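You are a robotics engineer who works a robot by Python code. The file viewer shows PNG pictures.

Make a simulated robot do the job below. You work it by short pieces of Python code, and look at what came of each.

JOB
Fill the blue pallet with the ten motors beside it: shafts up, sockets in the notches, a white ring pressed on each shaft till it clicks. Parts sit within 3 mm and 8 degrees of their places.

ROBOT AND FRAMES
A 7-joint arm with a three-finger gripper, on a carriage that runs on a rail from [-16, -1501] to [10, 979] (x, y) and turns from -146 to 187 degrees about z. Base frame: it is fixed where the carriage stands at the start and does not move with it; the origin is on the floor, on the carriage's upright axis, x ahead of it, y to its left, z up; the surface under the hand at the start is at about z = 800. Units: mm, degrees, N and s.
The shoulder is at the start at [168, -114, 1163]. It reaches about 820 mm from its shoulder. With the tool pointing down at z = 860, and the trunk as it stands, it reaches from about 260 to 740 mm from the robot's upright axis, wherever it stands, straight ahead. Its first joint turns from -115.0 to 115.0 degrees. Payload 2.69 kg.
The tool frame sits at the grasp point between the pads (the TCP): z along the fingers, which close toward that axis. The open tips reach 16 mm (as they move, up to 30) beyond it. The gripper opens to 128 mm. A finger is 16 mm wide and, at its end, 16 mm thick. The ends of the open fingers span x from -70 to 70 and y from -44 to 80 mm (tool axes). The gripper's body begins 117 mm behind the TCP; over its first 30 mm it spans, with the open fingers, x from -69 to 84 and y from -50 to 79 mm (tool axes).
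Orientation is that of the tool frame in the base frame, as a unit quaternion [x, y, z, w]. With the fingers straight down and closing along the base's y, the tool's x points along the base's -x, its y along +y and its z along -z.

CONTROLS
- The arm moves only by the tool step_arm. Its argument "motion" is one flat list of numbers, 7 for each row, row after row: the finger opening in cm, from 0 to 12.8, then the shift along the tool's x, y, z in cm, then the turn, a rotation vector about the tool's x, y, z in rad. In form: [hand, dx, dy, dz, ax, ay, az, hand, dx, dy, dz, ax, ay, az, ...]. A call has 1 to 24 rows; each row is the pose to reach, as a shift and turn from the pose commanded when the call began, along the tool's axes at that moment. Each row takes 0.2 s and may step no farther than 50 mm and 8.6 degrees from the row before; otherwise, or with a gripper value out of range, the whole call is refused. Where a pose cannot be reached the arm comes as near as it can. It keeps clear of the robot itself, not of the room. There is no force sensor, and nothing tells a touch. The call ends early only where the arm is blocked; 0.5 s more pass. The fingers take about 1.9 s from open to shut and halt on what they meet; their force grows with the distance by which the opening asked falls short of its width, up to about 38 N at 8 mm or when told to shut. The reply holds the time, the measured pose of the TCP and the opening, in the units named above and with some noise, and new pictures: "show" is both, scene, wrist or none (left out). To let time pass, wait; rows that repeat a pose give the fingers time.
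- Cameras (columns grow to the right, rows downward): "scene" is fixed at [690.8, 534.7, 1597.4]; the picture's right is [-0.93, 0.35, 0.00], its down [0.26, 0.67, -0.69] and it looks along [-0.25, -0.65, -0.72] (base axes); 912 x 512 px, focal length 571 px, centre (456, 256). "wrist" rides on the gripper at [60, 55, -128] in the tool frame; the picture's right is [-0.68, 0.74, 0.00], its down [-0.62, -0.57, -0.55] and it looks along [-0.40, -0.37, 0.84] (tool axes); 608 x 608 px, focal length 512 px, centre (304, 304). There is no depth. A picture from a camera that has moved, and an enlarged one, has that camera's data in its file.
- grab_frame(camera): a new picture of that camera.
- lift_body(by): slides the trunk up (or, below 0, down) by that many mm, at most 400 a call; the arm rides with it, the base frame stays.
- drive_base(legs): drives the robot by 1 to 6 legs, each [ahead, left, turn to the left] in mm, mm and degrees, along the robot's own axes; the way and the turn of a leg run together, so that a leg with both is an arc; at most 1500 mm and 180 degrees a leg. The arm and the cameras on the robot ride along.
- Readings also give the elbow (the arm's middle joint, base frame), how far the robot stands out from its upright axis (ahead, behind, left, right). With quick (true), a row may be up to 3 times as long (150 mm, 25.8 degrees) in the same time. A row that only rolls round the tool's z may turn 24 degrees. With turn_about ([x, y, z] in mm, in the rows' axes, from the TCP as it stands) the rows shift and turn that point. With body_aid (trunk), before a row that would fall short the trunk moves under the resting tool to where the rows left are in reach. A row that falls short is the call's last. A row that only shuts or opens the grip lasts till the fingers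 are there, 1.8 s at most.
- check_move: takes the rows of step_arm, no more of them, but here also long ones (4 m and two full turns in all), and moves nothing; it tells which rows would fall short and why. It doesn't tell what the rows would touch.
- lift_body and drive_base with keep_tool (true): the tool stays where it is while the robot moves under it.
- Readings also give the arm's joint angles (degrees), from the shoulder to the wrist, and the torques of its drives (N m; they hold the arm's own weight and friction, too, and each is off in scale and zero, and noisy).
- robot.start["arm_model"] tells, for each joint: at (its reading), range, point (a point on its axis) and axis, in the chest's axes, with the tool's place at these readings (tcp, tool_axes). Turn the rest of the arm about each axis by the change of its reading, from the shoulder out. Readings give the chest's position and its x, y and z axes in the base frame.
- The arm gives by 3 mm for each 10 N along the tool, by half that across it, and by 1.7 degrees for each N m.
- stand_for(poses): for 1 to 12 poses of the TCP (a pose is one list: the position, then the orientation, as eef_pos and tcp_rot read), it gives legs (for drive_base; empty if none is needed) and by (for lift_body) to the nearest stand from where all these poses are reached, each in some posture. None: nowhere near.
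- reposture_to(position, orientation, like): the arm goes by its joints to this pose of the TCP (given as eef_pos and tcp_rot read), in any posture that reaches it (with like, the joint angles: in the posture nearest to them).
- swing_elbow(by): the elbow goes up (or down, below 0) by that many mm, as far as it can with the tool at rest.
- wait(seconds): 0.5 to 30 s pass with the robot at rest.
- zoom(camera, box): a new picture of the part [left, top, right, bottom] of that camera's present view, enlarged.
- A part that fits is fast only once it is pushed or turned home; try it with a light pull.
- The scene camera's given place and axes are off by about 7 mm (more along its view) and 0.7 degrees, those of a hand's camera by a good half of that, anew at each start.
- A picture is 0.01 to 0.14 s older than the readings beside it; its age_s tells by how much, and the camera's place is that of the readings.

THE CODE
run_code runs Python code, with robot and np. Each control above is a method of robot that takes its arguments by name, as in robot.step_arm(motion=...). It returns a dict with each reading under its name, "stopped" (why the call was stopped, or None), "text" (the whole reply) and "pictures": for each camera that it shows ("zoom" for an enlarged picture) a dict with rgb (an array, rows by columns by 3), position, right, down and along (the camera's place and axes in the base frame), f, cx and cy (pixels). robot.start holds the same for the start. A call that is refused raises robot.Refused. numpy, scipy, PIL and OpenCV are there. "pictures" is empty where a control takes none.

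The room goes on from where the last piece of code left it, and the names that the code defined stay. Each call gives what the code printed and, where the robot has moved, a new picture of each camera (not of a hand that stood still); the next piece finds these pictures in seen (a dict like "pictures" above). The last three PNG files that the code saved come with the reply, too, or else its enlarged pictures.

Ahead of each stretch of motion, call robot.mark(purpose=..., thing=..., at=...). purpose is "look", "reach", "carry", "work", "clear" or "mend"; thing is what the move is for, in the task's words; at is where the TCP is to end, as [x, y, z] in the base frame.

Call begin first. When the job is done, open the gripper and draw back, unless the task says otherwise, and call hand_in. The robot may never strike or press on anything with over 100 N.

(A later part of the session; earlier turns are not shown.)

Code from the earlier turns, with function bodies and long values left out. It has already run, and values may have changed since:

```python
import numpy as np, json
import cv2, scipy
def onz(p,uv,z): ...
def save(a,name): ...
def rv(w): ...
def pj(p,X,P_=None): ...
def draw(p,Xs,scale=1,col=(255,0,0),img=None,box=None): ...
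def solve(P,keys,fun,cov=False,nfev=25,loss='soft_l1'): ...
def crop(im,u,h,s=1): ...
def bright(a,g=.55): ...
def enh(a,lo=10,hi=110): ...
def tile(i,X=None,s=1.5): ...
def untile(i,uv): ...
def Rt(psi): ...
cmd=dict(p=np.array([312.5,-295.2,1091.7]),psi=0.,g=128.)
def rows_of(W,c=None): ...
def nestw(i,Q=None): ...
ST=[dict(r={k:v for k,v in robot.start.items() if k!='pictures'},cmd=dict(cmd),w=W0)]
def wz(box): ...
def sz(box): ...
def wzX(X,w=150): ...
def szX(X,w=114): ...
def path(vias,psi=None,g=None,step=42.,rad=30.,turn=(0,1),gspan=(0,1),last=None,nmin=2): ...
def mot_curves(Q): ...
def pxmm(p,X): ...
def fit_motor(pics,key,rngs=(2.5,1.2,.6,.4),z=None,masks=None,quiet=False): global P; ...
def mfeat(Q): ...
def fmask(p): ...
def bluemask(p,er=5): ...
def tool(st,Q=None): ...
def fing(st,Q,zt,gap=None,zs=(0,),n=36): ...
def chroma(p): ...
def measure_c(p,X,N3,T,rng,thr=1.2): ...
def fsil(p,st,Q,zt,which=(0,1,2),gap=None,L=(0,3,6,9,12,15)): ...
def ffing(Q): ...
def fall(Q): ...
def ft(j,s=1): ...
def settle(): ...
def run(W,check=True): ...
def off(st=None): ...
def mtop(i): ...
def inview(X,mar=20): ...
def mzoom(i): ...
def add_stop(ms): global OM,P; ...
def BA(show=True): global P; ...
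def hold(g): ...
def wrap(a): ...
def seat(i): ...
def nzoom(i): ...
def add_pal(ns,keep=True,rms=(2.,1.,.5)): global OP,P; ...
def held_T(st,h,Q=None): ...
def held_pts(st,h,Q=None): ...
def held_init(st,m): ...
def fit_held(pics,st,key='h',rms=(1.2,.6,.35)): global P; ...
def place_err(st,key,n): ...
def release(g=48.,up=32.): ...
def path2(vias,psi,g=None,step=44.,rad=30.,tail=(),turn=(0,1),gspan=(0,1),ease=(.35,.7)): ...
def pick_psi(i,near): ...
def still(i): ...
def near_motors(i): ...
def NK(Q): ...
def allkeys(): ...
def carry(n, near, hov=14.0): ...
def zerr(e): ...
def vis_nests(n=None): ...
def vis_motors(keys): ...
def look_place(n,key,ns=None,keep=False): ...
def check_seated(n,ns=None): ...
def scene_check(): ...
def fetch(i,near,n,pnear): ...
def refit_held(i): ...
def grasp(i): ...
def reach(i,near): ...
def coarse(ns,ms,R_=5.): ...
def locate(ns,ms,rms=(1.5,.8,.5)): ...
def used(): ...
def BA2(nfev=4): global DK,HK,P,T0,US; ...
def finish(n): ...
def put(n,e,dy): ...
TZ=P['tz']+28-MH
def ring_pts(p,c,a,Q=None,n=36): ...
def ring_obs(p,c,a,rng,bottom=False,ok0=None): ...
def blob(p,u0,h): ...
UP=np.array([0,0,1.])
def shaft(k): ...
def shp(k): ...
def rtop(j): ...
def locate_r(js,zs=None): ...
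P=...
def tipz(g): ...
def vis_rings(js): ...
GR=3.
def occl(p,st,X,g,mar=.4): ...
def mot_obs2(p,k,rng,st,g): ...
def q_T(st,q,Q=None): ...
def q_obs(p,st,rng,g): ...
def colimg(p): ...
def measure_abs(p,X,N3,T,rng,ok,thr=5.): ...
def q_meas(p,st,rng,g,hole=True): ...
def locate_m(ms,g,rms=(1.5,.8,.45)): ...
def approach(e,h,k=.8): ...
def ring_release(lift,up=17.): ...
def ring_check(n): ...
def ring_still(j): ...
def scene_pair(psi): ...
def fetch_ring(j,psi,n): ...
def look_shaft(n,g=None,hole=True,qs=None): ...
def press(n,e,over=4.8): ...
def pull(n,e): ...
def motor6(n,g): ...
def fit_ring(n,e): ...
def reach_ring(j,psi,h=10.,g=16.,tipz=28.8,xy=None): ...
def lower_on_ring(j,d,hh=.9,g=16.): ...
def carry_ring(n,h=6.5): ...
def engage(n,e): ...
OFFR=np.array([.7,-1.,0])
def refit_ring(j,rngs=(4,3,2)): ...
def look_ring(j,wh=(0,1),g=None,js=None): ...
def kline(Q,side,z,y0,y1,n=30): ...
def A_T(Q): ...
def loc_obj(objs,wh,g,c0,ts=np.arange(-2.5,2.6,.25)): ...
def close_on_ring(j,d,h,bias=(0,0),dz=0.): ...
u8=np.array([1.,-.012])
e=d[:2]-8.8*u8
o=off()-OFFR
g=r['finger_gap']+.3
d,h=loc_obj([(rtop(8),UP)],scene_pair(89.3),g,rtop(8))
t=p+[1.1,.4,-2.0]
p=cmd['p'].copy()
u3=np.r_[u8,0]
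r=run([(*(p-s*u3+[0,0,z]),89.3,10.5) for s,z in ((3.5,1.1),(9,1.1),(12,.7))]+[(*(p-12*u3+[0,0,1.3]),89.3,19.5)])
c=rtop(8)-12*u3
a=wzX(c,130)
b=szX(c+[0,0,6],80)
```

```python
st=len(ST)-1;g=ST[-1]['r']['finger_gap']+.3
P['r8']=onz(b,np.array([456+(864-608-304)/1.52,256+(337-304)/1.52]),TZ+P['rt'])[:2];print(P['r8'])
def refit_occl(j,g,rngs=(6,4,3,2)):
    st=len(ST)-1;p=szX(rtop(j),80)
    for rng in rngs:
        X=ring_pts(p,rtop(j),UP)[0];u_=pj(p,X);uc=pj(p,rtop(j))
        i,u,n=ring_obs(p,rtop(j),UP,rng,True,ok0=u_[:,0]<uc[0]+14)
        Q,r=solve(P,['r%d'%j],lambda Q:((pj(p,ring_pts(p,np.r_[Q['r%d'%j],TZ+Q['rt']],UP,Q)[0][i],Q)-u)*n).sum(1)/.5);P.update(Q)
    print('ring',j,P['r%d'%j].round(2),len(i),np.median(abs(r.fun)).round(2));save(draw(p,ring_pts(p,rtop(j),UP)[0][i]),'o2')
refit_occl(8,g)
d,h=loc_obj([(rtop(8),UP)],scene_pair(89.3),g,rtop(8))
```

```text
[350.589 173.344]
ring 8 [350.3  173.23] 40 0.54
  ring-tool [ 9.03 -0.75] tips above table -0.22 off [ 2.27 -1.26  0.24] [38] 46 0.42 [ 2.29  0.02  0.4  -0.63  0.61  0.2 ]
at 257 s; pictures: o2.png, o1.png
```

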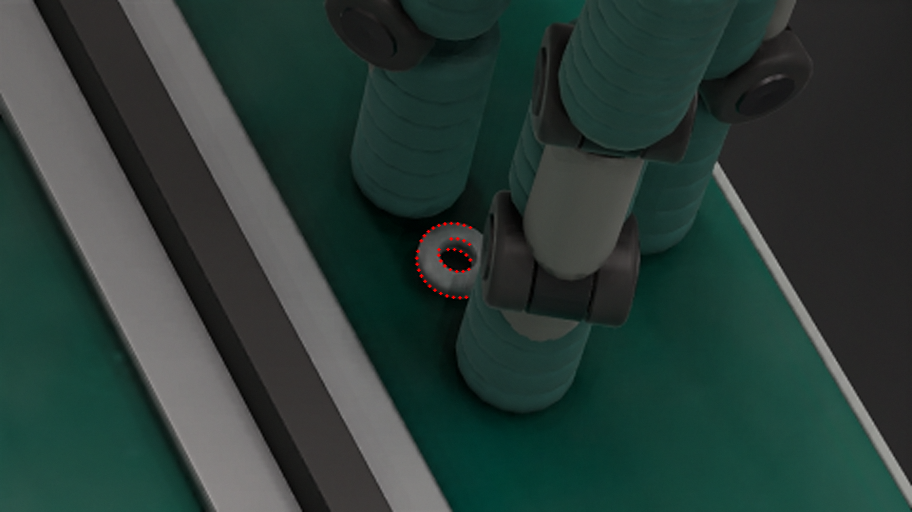

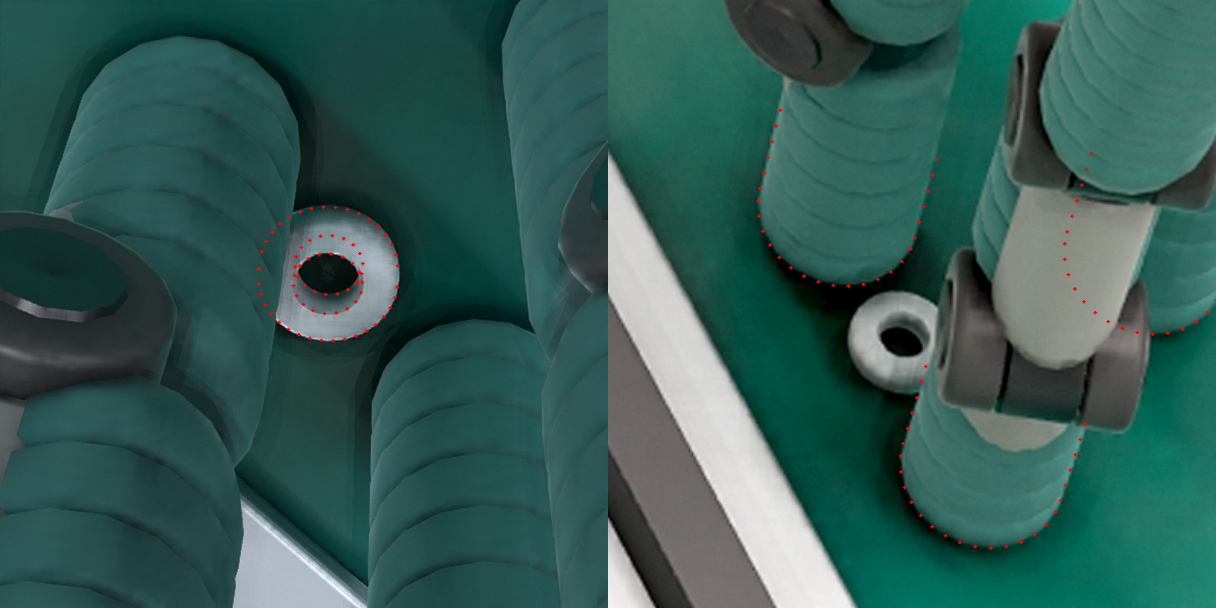

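```python
p=cmd['p'].copy();o=off()-OFFR;t=p+[d[0]+.7*o[0],d[1]+.5*o[1],.7]
robot.mark(purpose='reach',thing='ring',at=[*P['r8'],TZ+tipz(10)])
r=run([(*(p+(t-p)*[.55,.7,1.3]),89.3,19.5),(*t,89.3,16.)])
d,h=loc_obj([(rtop(8),UP)],scene_pair(89.3),r['finger_gap']+.2,rtop(8))
```

```text
st 160 rows 2 t 257.5 cmd [349.1 174.4 829.4] 89.3 read [-0.  -0.3  0.8] pic [ 1.1 -0.6  0.7] [-0.24  0.38 -0.12] gap 15.6 j [48.4, -105.8, 52.8, 111.6, -3.9, 18.3, -37.2] tq [0.02, -0.09, -18.03, -2.2, -0.11, 0.04, 0.05] 
  ring-tool [-0.59  0.4 ] tips above table 1.33 off [ 1.76 -1.53  0.74] [43] 46 0.36 [ 0.64 -0.86  0.03 -0.25  0.1  -0.22]
at 258 s; pictures: scene, wrist, o1.png
```

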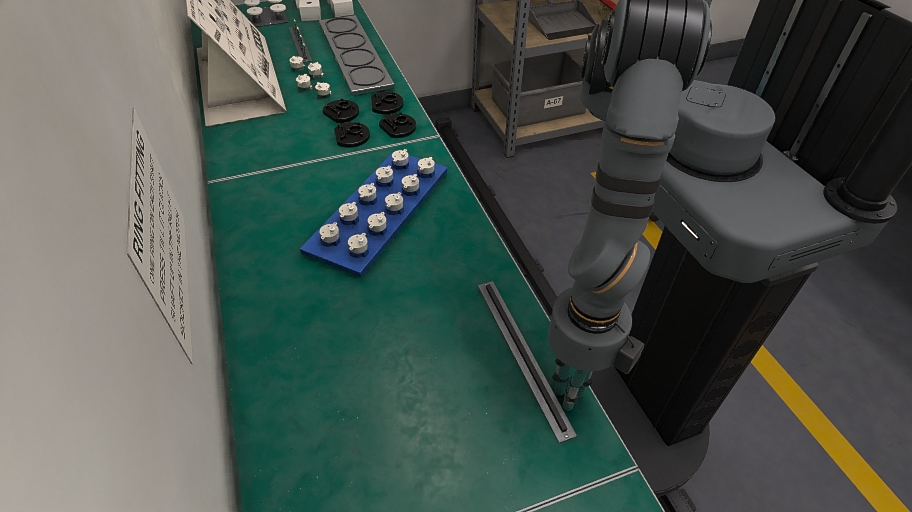

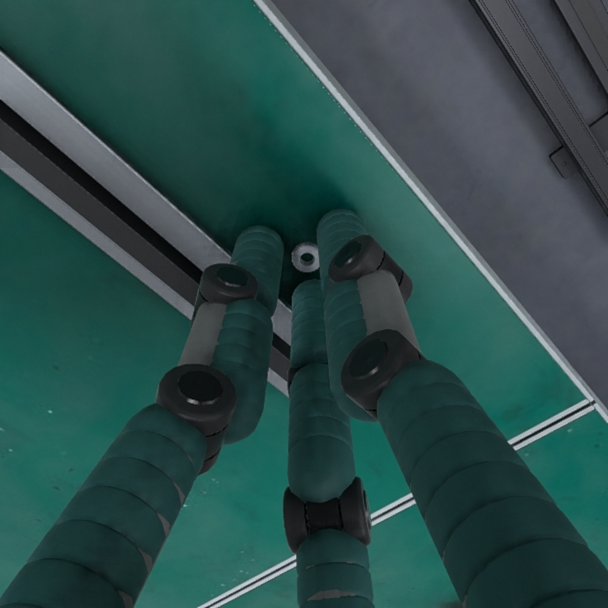

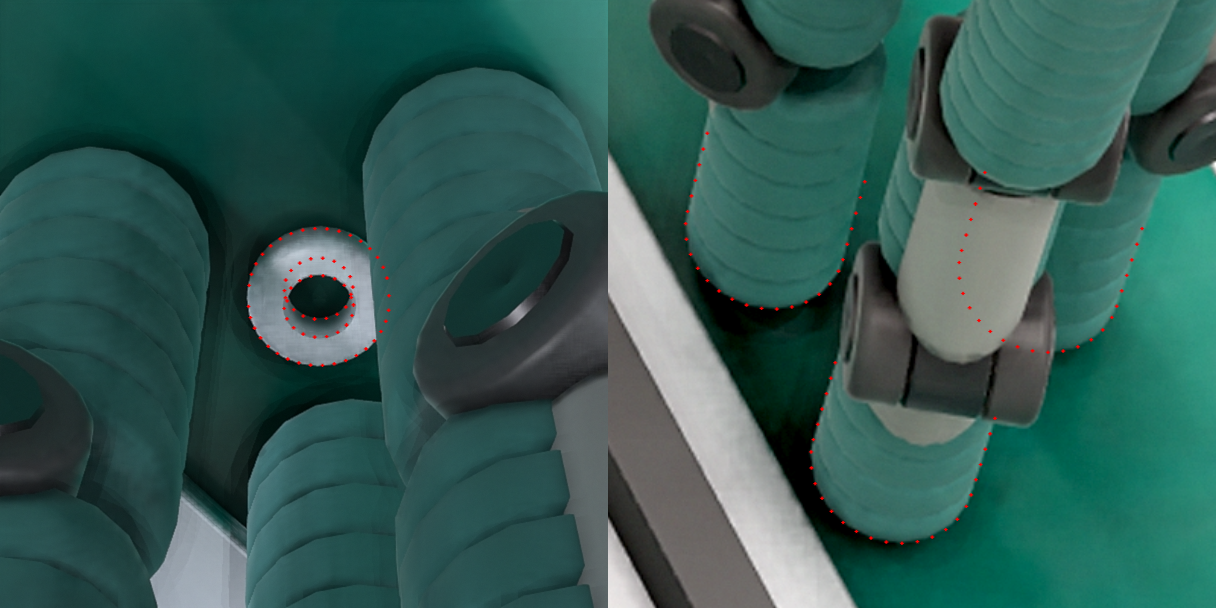

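```python
close_on_ring(8,d*.8,h,dz=-.45)
```

```text
st 161 rows 2 t 258.4 cmd [348.7 174.6 827.2] 89.3 read [ 0.8 -0.4  0.6] pic [-0.5 -0.7  1.3] [-0.11  0.27 -0.03] gap 9.9 j [48.4, -105.9, 53.1, 111.6, -3.9, 18.0, -36.8] tq [0.12, -0.2, -16.92, -1.98, -0.02, -0.05, 0.05] 
  gripped: gap 9.9 q [ 0.23 -0.07 25.19] [0.8 0.9] 44 0.45
at 258 s; pictures: scene, wrist, o2.png
```

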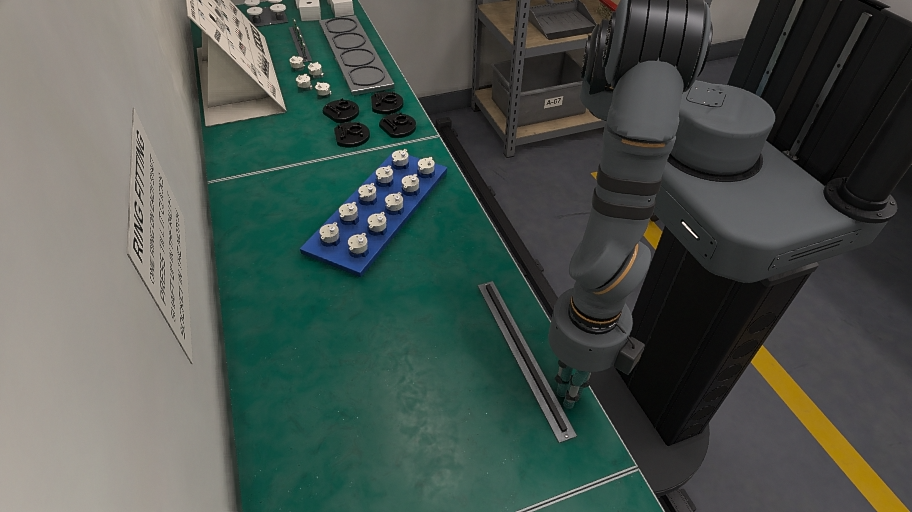

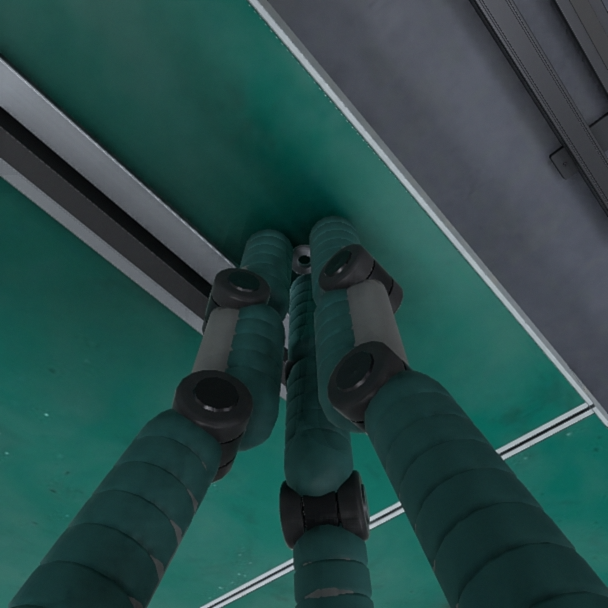

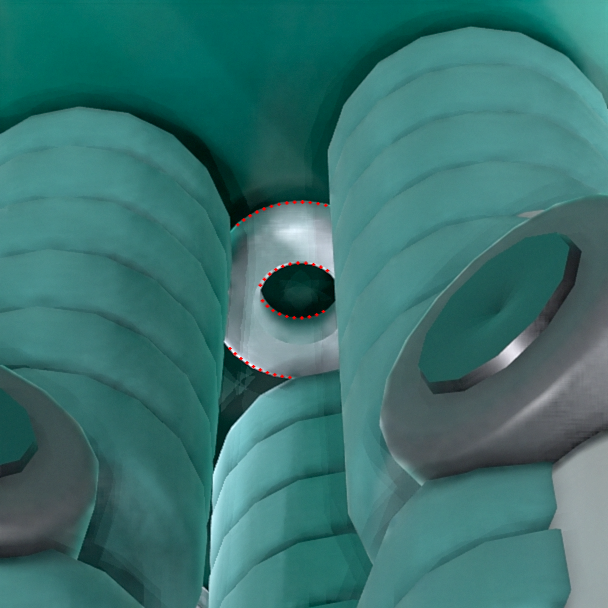

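```python
carry_ring(5);e=look_shaft(5)
```

```text
st 162 rows 18 t 262.4 cmd [ 376.1 -400.   887.4] 41.5 read [-0.  -0.5 -0.8] pic [ 1.2  0.4 -1.5] [0.04 0.09 0.04] gap 9.7 j [85.7, -47.1, 47.5, 99.9, -10.0, 37.9, -89.6] tq [0.8, -0.47, -19.74, -3.29, 0.06, -0.03, 0.03] 
  stop 162 [20, 28] [32, 54] [-0.3  -0.35 -0.17 -0.16  0.14  0.35] 0.3
  q [ 0.01 -0.27 25.75] [1.3 0.3] [39, 39, 24, 37] med 0.44 motor moved [-0.03  0.11] SHAFT-RING [ 0.03 -0.34 -4.35] off [ 0.77  0.22 -1.6 ]
at 262 s; pictures: scene, wrist, o1.png
```

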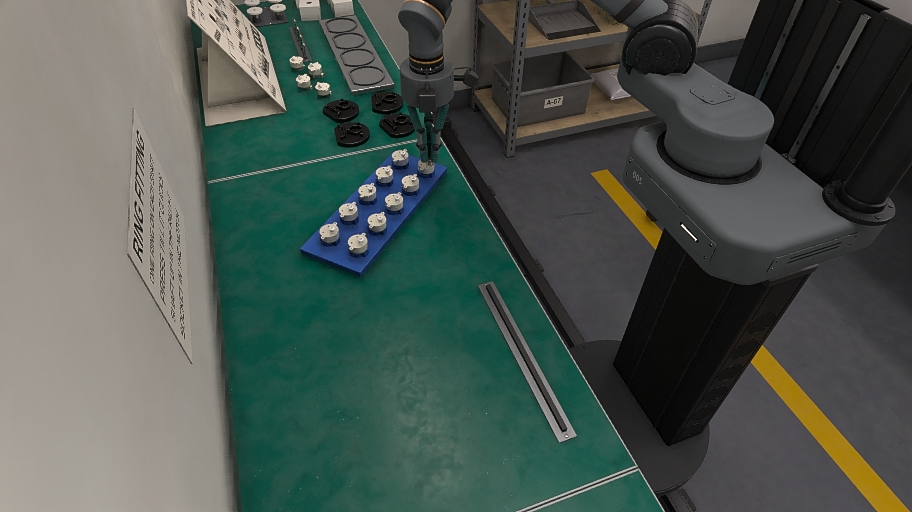

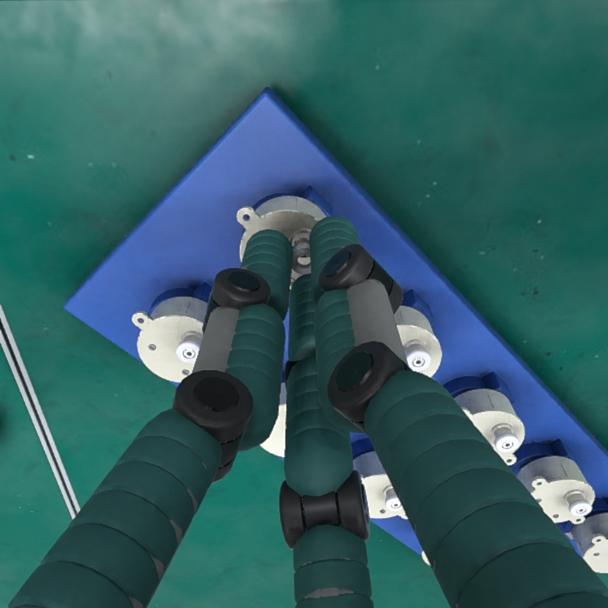

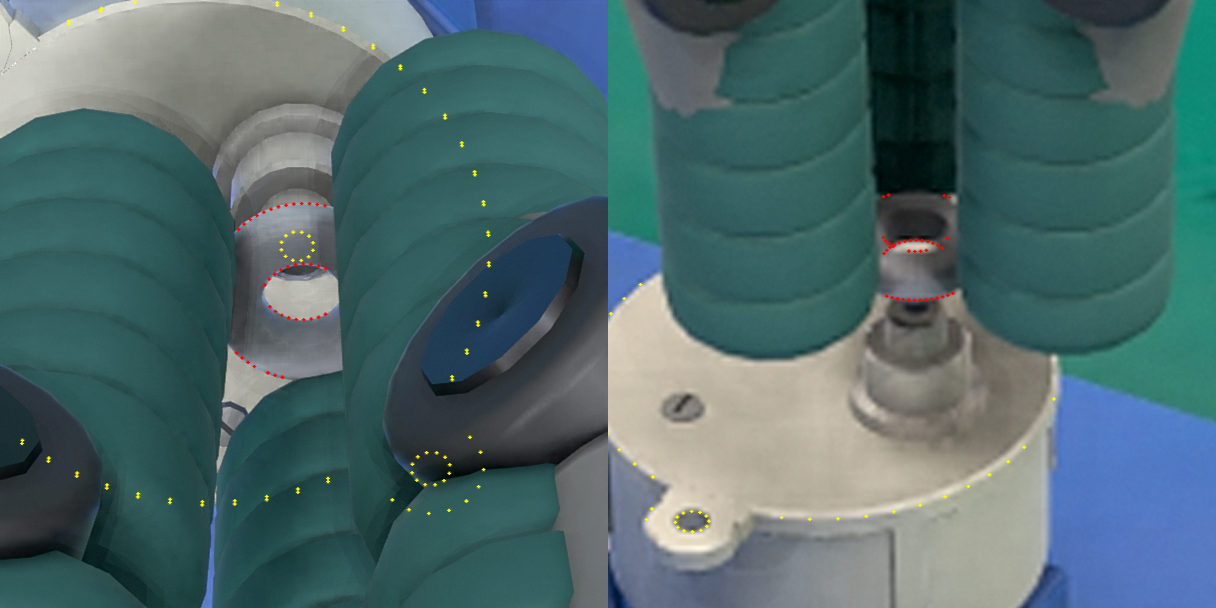

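```python
e=engage(5,e);e=press(5,e)
```

```text
st 163 rows 2 t 263.1 cmd [ 376.1 -400.1  883.3] 41.5 read [-0.4  0.7  0.3] pic [-0.1  0.3  0.7] [0.03 0.25 0.21] gap 9.7 j [85.8, -47.2, 47.8, 100.0, -9.9, 37.5, -89.5] tq [-0.24, 0.17, -19.14, -3.73, -0.13, 0.12, 0.03] 
  stop 163 [20, 28] [32, 55] [ 0.57  0.18 -0.85  1.05  0.14 -2.39] 0.28
  q [-0.   -0.27 25.77] [1.3 0.5] [39, 38, 23, 37] med 0.39 motor moved [0.01 0.01] SHAFT-RING [ 0.38 -0.64 -1.65] off [ 0.45  0.64 -0.13]
st 164 rows 2 t 264.0 cmd [ 376.3 -400.5  880.4] 41.5 read [-1.4  0.9 -0.4] pic [-1.9  1.7  0.3] [-0.03  0.12  0.16] gap 9.7 j [85.9, -47.3, 48.2, 100.2, -9.7, 36.7, -89.3] tq [0.0, 0.05, -18.76, -3.41, 0.01, 0.13, 0.03] 
  stop 164 [20, 28] [32, 53] [ 1.25 -0.3  -0.76  0.37  0.12 -1.76] 0.28
  q [ 0.06 -0.27 25.77] [1.4 0.6] [20, 17, 21, 33] med 0.39 motor moved [-0.54  0.58] SHAFT-RING [ 0.54 -0.3   1.7 ] off [-0.62  1.17 -0.6 ]
Traceback (most recent call last):
  File "code104", line 1, in <module>
    e=engage(5,e);e=press(5,e)
                    ~~~~~^^^^^
  File "code67", line 34, in press
    assert np.hypot(*e[:2])<.5,e
           ^^^^^^^^^^^^^^^^^^^
AssertionError: [ 0.539 -0.298  1.697]
at 264 s; pictures: scene, wrist, o1.png
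```

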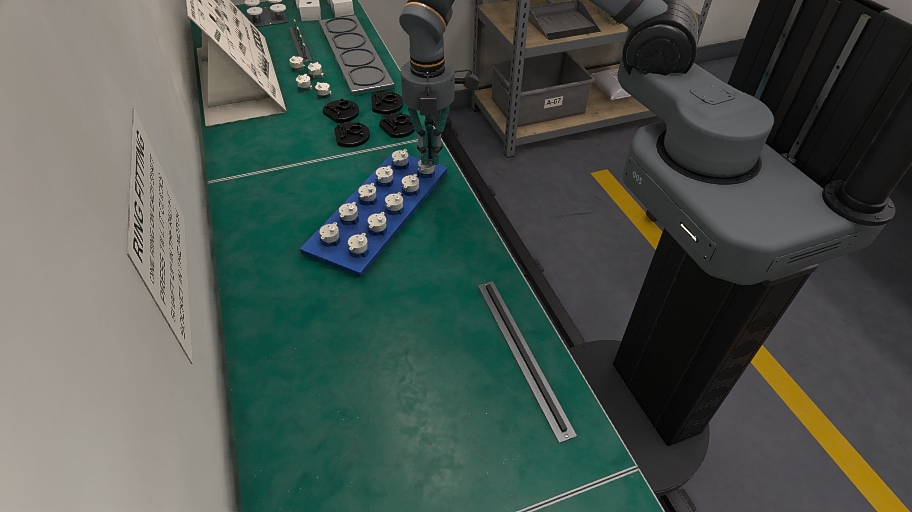

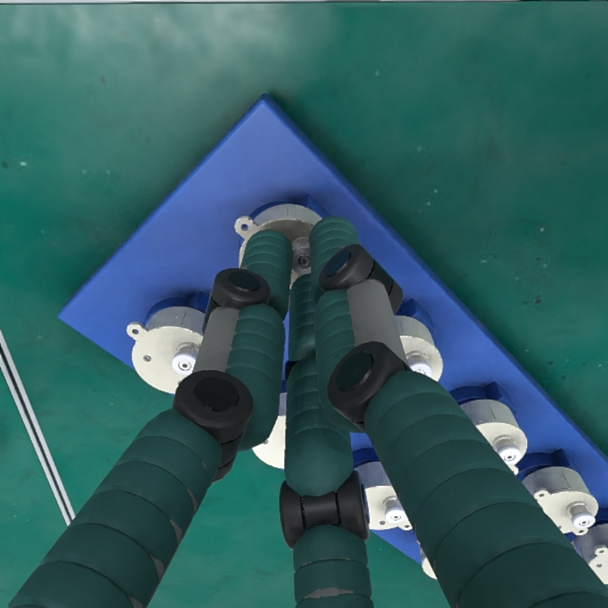

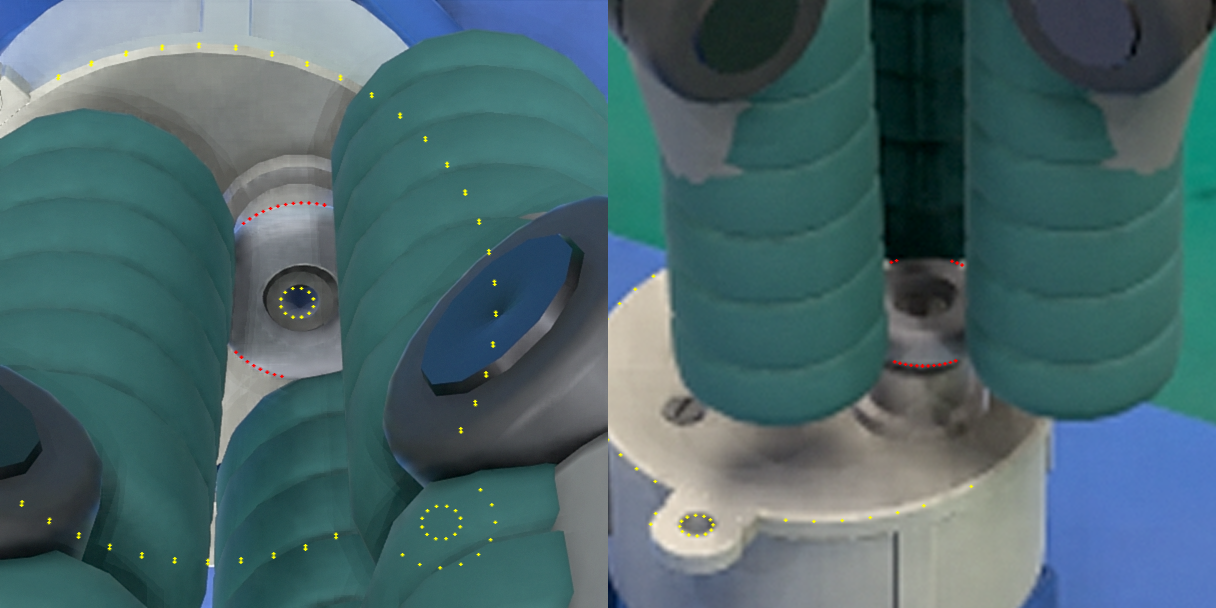

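```python
e=np.array([.54,-.3,1.7])
zseat=cmd['p'][2]+off()[2]+e[2]-2.95
robot.mark(purpose='work',thing='ring',at=[cmd['p'][0]+.9,cmd['p'][1]-.7,zseat])
p=cmd['p']+[.9,-.7,0];dz=zseat-4.8-p[2]
run([(*(p+[0,0,dz*f]),cmd['psi'],GR) for f in (.1,.4,.72,1)]);e=look_shaft(5,hole=False,qs=[.1,.1,.2,.01,.01])
```

```text
st 165 rows 4 t 265.0 cmd [ 377.2 -401.2  873.7] 41.5 read [-0.6  0.4  5.3] pic [-0.6  0.8  6.2] [-0.04  0.17  0.08] gap 9.7 j [85.6, -46.9, 48.8, 99.6, -9.7, 36.9, -89.4] tq [-1.04, 0.09, -13.56, -3.06, -0.01, -0.64, 0.05] 
  stop 165 [20, 28] [31, 55] [ 0.03  0.22 -1.35  0.66 -0.06 -1.88] 0.3
  q [ 0.04 -0.37 25.94] [1.5 0.4] [20, 15, 19, 33] med 0.36 motor moved [ 0.5 -0.3] SHAFT-RING [0.03 0.15 2.92] off [-0.58  1.2   5.  ]
at 265 s; pictures: scene, wrist, o1.png
```

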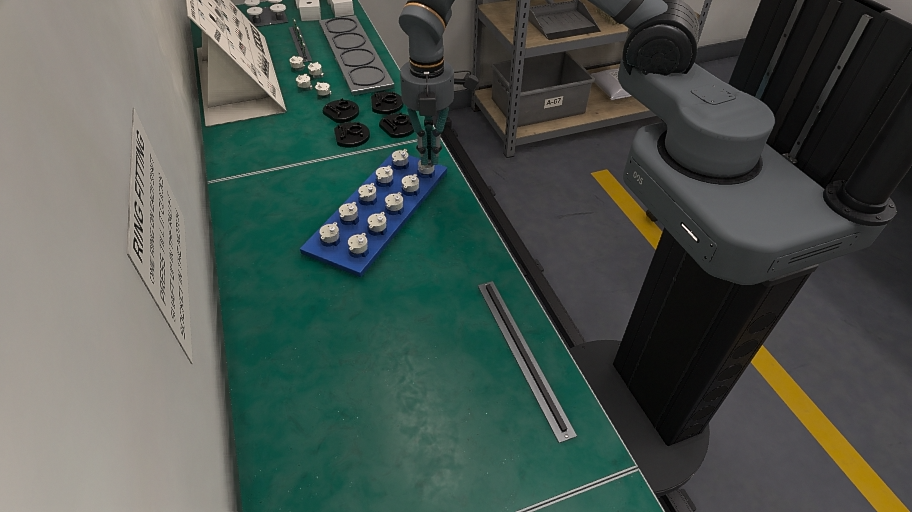

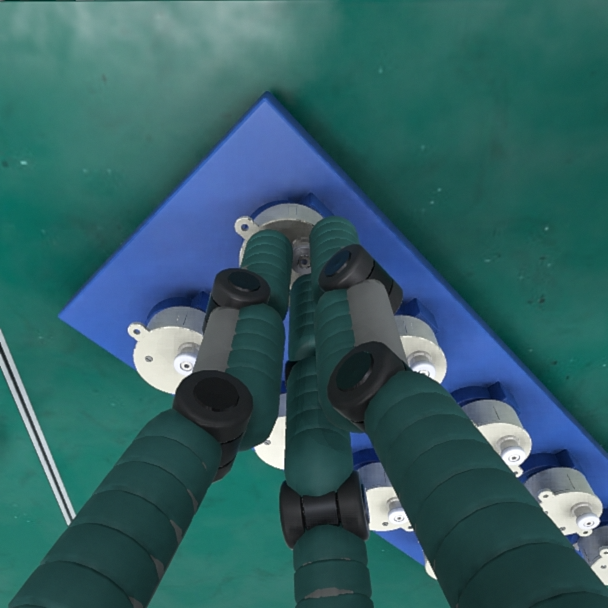

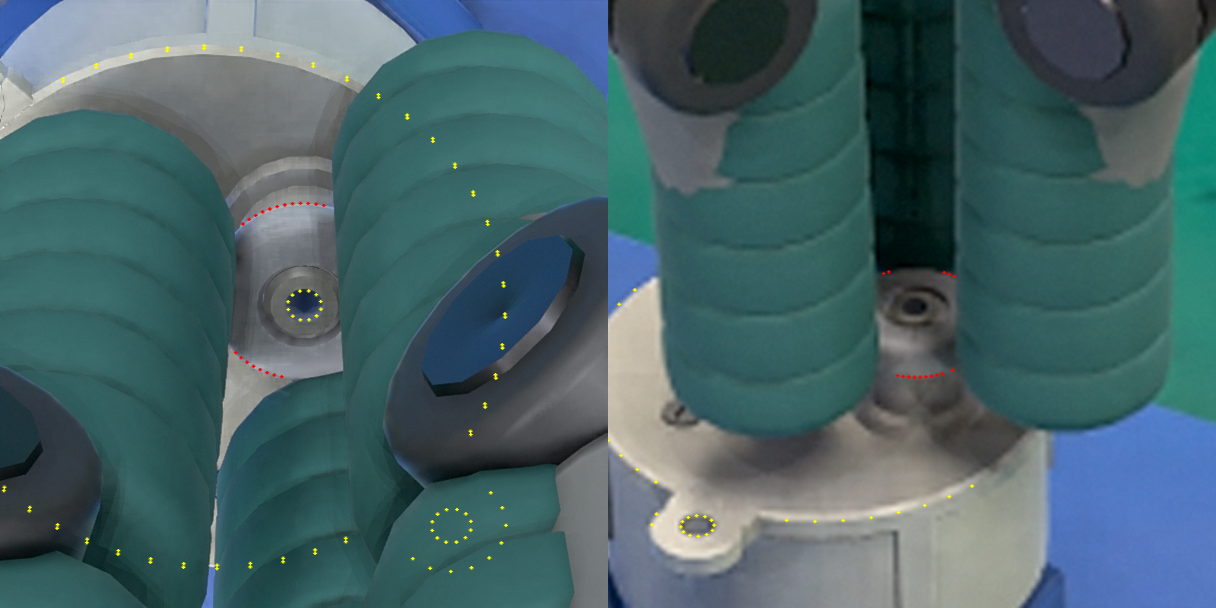

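```python
pull(5,e)
```

```text
st 166 rows 2 t 265.8 cmd [ 377.2 -401.2  881.3] 41.5 read [-0.5 -0.4  0.1] pic [ 0.2 -0.8  0.7] [-0.02  0.1   0.15] gap 9.7 j [85.5, -46.7, 48.1, 99.6, -9.8, 37.5, -89.8] tq [0.93, -0.22, -19.26, -3.29, -0.06, -0.06, 0.05] 
  stop 166 [20, 28] [30, 56] [-0.32  0.23 -0.19  0.57 -0.1  -1.22] 0.29
  motor 5 shift [ 0.58 -1.43  2.83] rot [ 2.07 -0.16  0.52] tip shift [ 0.51 -1.8   3.01] [26, 39] 0.34 off [-0.06 -0.49  0.58]
  PULL: hand rose 3.18 tip rose 3.01 ring top - tip [-0.02  0.05  0.03]
st 167 rows 4 t 267.1 cmd [ 377.2 -401.2  895.4] 41.5 read [-0.7 -0.7  0.3] pic [-0.1 -0.7  0.7] [-0.08  0.13  0.1 ] gap 16.2 j [85.1, -46.3, 46.0, 99.9, -10.4, 39.6, -90.5] tq [-0.45, 0.19, -18.92, -3.88, -0.12, 0.13, 0.01] 
  stop 167 [22, 28] [23, 49] [ 0.07  0.48 -0.22 -0.13 -1.37 -0.75] 0.34
  motor 5 shift [ 1.12 -0.56 -0.01] rot [ 0.05  0.05 -1.28] tip shift [ 1.25 -0.44 -0.  ] [41, 78] 0.39 off [0.12 0.04 0.24]
RING 5 top - tip [-0.07  0.02  0.12] [90, 92] 0.79
at 267 s; pictures: scene, wrist, o2.png, o3.png
```

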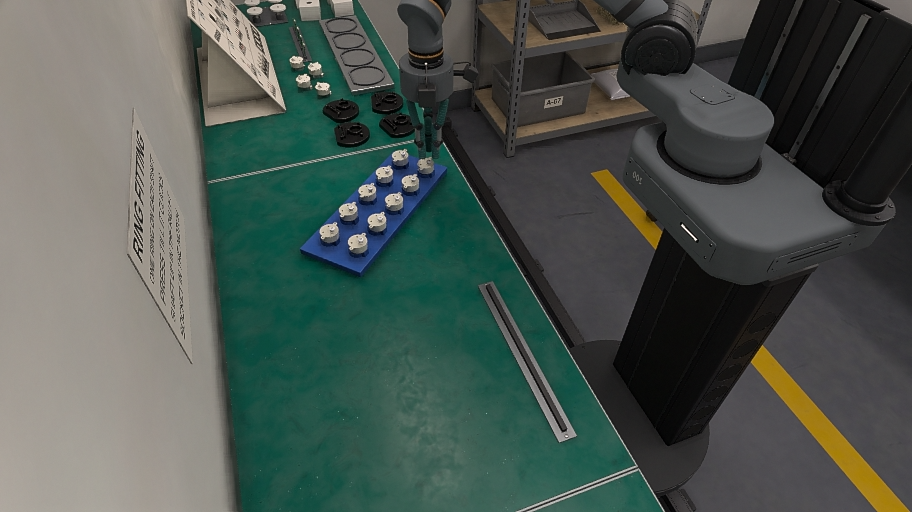

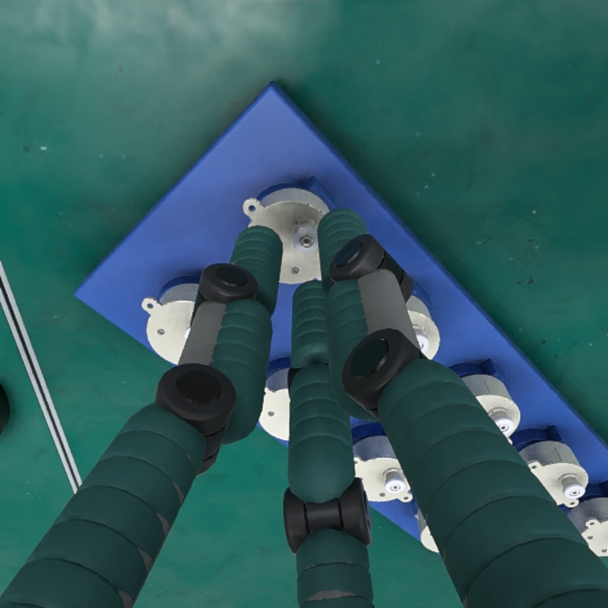

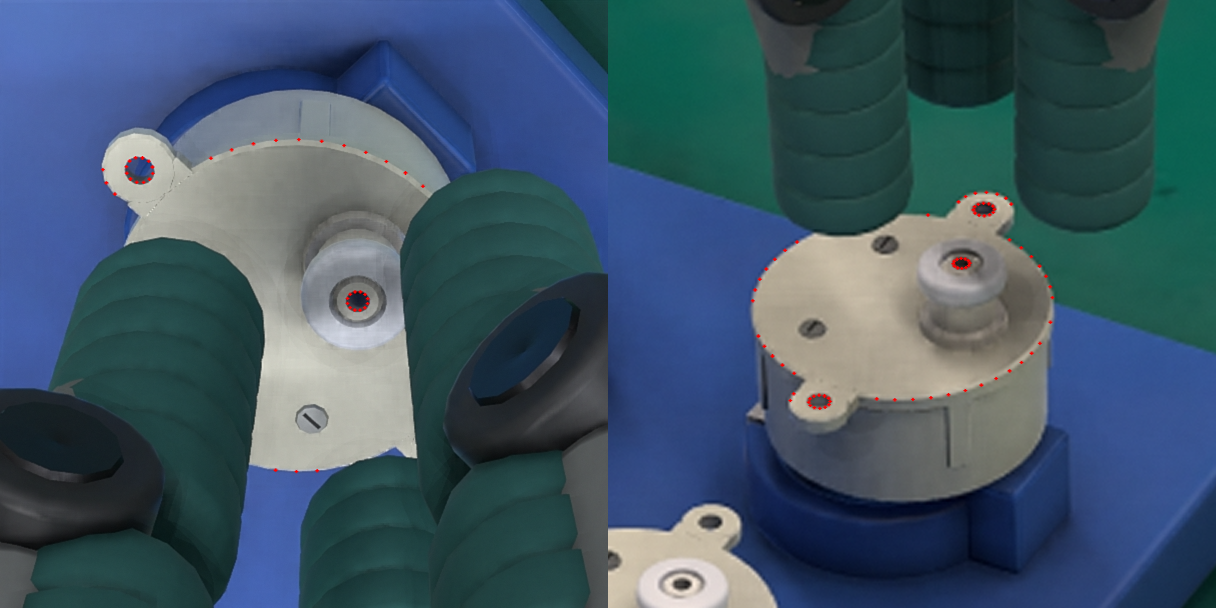

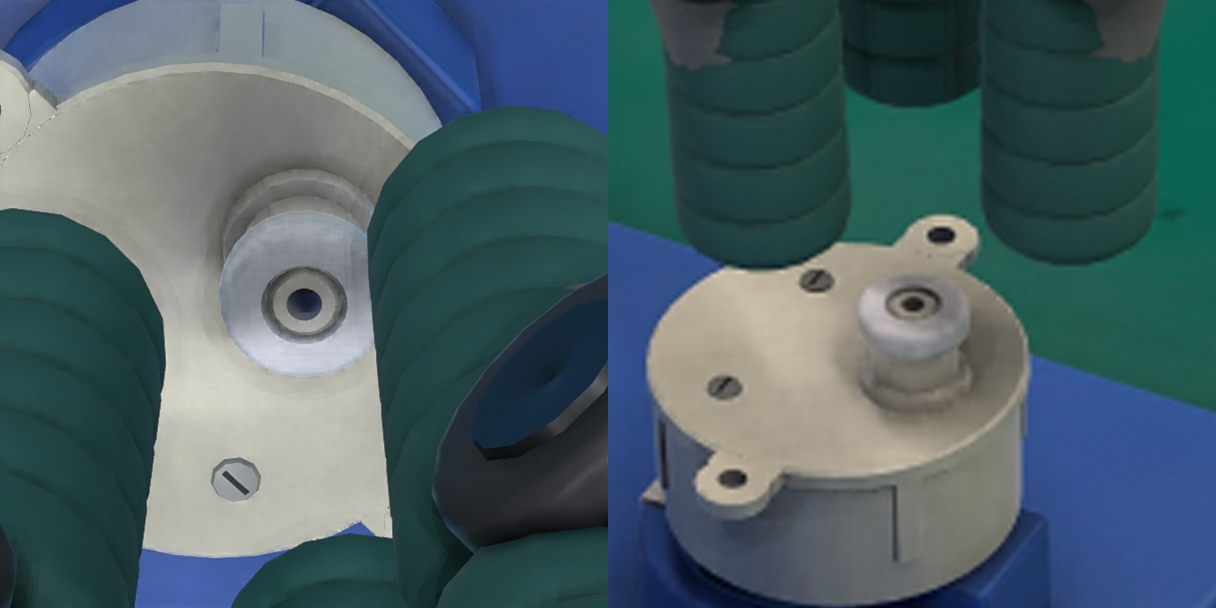

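```python
t=cmd['p']+[0,10,130]
robot.mark(purpose='clear',thing='ring',at=list(t))
run(path([t],g=80.,nmin=6,gspan=(.15,1)))
for n in range(10):
    print(n,P['m%d'%(20+n)].round(2),np.round(nestw(n),2))
c=np.mean([shaft(20+n) for n in range(10)],0)
save(szX(c-[0,0,20],250)['rgb'],'o1')
save(szX(np.mean([shaft(20+n) for n in (0,1,5,6,7)],0)-[0,0,15],140)['rgb'],'o2')
save(szX(np.mean([shaft(20+n) for n in (2,3,4,8,9)],0)-[0,0,15],150)['rgb'],'o3')
```

```text
st 168 rows 6 t 268.7 cmd [ 377.2 -391.2 1025.4] 41.5 read [1.3 1.  2.3] pic [ 2.8 -0.1  2.2] [-0.3  -0.14  0.18] gap 79.5 j [81.0, -42.5, 27.7, 97.4, -17.5, 63.9, -97.4] tq [-0.21, 0.19, -16.65, -5.19, -0.13, 0.11, 0.02] 
0 [ 426.07 -451.96   -0.86] [ 428.96 -455.7   815.75]
1 [ 474.18 -407.59   -0.81] [ 477.28 -410.99  815.75]
2 [ 522.27 -363.13   -0.79] [ 525.59 -366.28  815.75]
3 [ 571.78 -319.28   -0.83] [ 573.91 -321.57  815.75]
4 [ 618.9  -273.54   -0.79] [ 622.23 -276.86  815.75]
5 [ 383.59 -406.44   -0.81] [ 385.6  -408.84  815.75]
6 [ 431.9  -361.69   -0.81] [ 433.92 -364.13  815.75]
7 [ 479.81 -317.07   -0.84] [ 482.24 -319.42  815.75]
8 [ 527.42 -271.25   -0.83] [ 530.55 -274.71  815.75]
9 [ 576.02 -227.53   -0.83] [ 578.87 -230.    815.75]
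at 269 s; pictures: scene, wrist, o1.png, o2.png, o3.png
```

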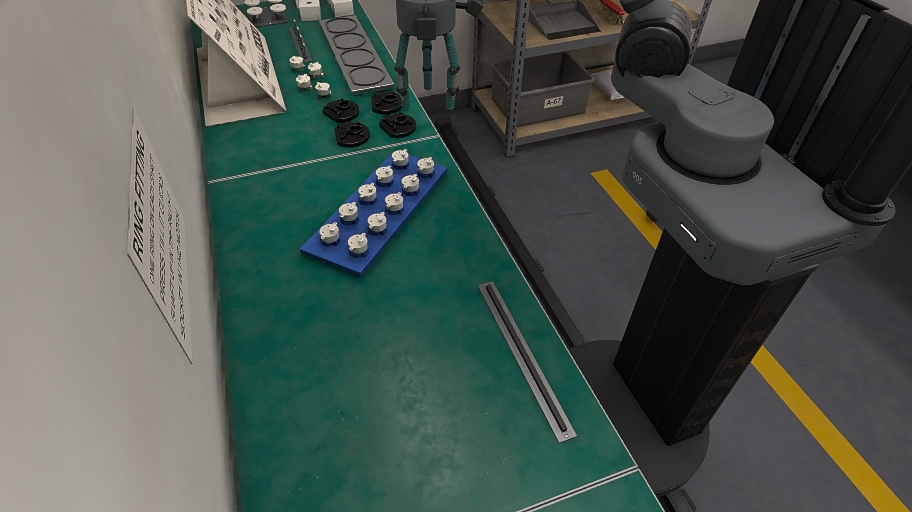

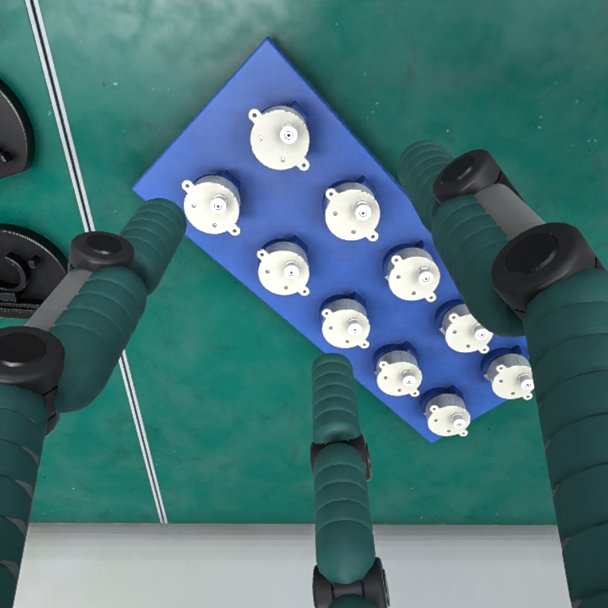

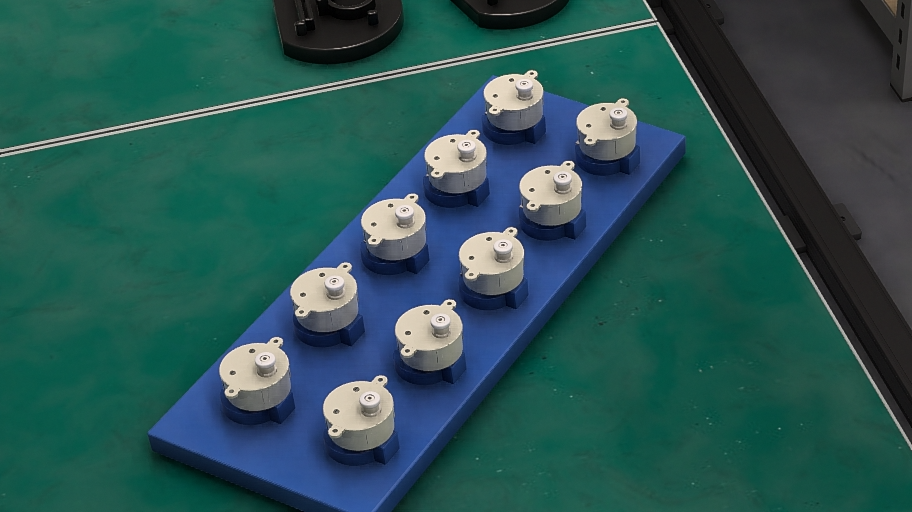

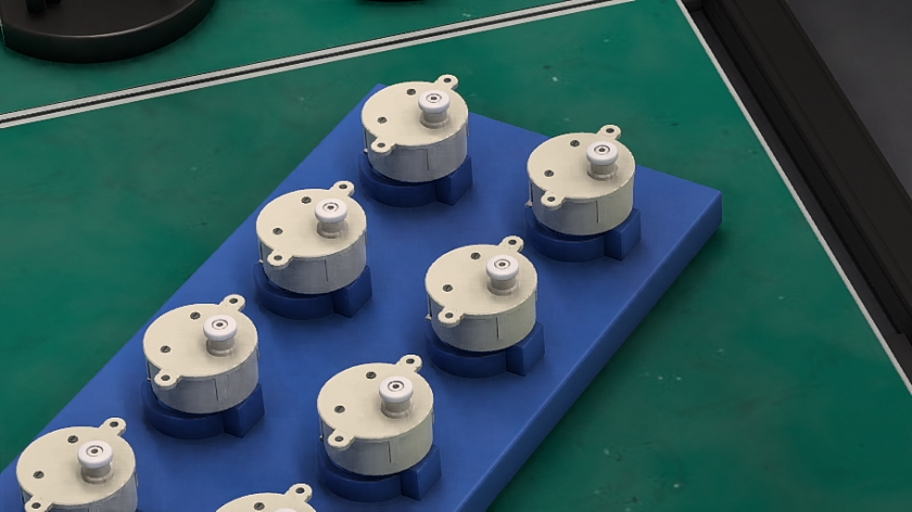

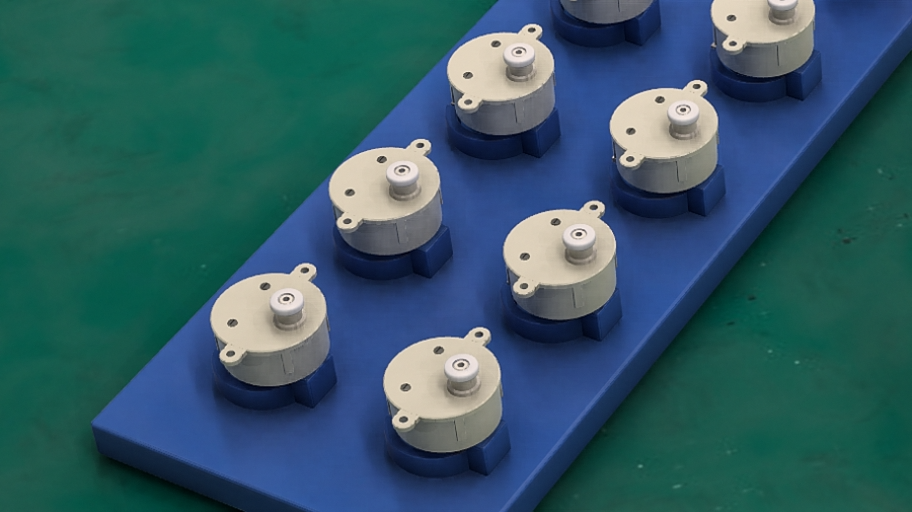

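```python
print({k:np.round(v,2) for k,v in P.items() if np.size(v)<4 and not k[-1].isdigit()})
print(P['pal'])
st=len(ST)-1;res=[]
for n in range(10):
    try:
        R,o,tip=motor6(n,79.8);res.append((n,R,o,tip))
    except Exception as ex: print(n,'fail',repr(ex))
tiles=[]
for n in range(10):
    b=szX(mtop(20+n)-[0,0,6],64);tiles.append(cv2.resize(crop(b['rgb'],pj(b,mtop(20+n)-[0,0,8]),230),(360,360),interpolation=cv2.INTER_AREA))
save(np.vstack([np.hstack(tiles[:5]),np.hstack(tiles[5:])]),'o1')
```

```text
{'s_w': array([ 0.  , -0.01,  0.01]), 's_t': array([ 9.  ,  2.26, 16.48]), 'w_w': array([-0.01, -0.  ,  0.  ]), 'w_t': array([-0.58, -1.51,  2.3 ]), 'pal': array([ 503.91, -342.85,   -0.82]), 'pz': np.float64(815.75), 'pu': np.float64(65.83), 'pv': np.float64(63.84), 'bw': np.float64(6.72), 'bh': np.float64(12.02), 'LX': np.float64(67.02), 'LY': np.float64(173.84), 'rin': np.float64(13.01), 'rout': np.float64(16.14), 'wh': np.float64(8.39), 'nw': np.float64(4.97), 'Lc': np.float64(1.5), 'ph': np.float64(12.0), 'tz': np.float64(800.57), 'mh': np.float64(28.0), 'ey': np.float64(20.44), 'sx': np.float64(7.96), 'sh': np.float64(8.55), 'R': np.float64(17.43), 'er': np.float64(1.23), 'eo': np.float64(3.36), 'et': np.float64(-0.22), 'hr': np.float64(0.94), 'tr': np.float64(2.3), 'gh': np.float64(13.89), 'rz': np.float64(-0.4), 'co': np.float64(4.1), 'cr': np.float64(12.17), 'cz': np.float64(-27.85), 'kx': np.float64(19.44), 'kw': np.float64(3.65), 'qA': array([ 378.03, -145.42,  804.44]), 'qB': array([ 379.09, -137.95,  802.55]), 'fr': np.float64(7.93), 'fd': np.float64(7.81), 'rho': np.float64(2.87), 'fa': np.float64(0.0), 'dzm': np.float64(0.82), 'ro': np.float64(5.07), 'ri': np.float64(2.49), 'rt': np.float64(2.79), 'rb': np.float64(0.63), 'r1w': array([ 379.13, -137.82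]), 'k_s': np.float64(0.01), 'k_h': np.float64(2.54)}
[ 503.915 -342.851   -0.824]
0 fail ValueError('need at least one array to concatenate')
1 fail ValueError('need at least one array to concatenate')
2 fail ValueError('need at least one array to concatenate')
3 fail ValueError('need at least one array to concatenate')
4 fail ValueError('need at least one array to concatenate')
5 fail ValueError('need at least one array to concatenate')
6 fail ValueError('need at least one array to concatenate')
7 fail ValueError('need at least one array to concatenate')
8 fail ValueError('need at least one array to concatenate')
9 fail ValueError('need at least one array to concatenate')
at 269 s; pictures: o1.png
```

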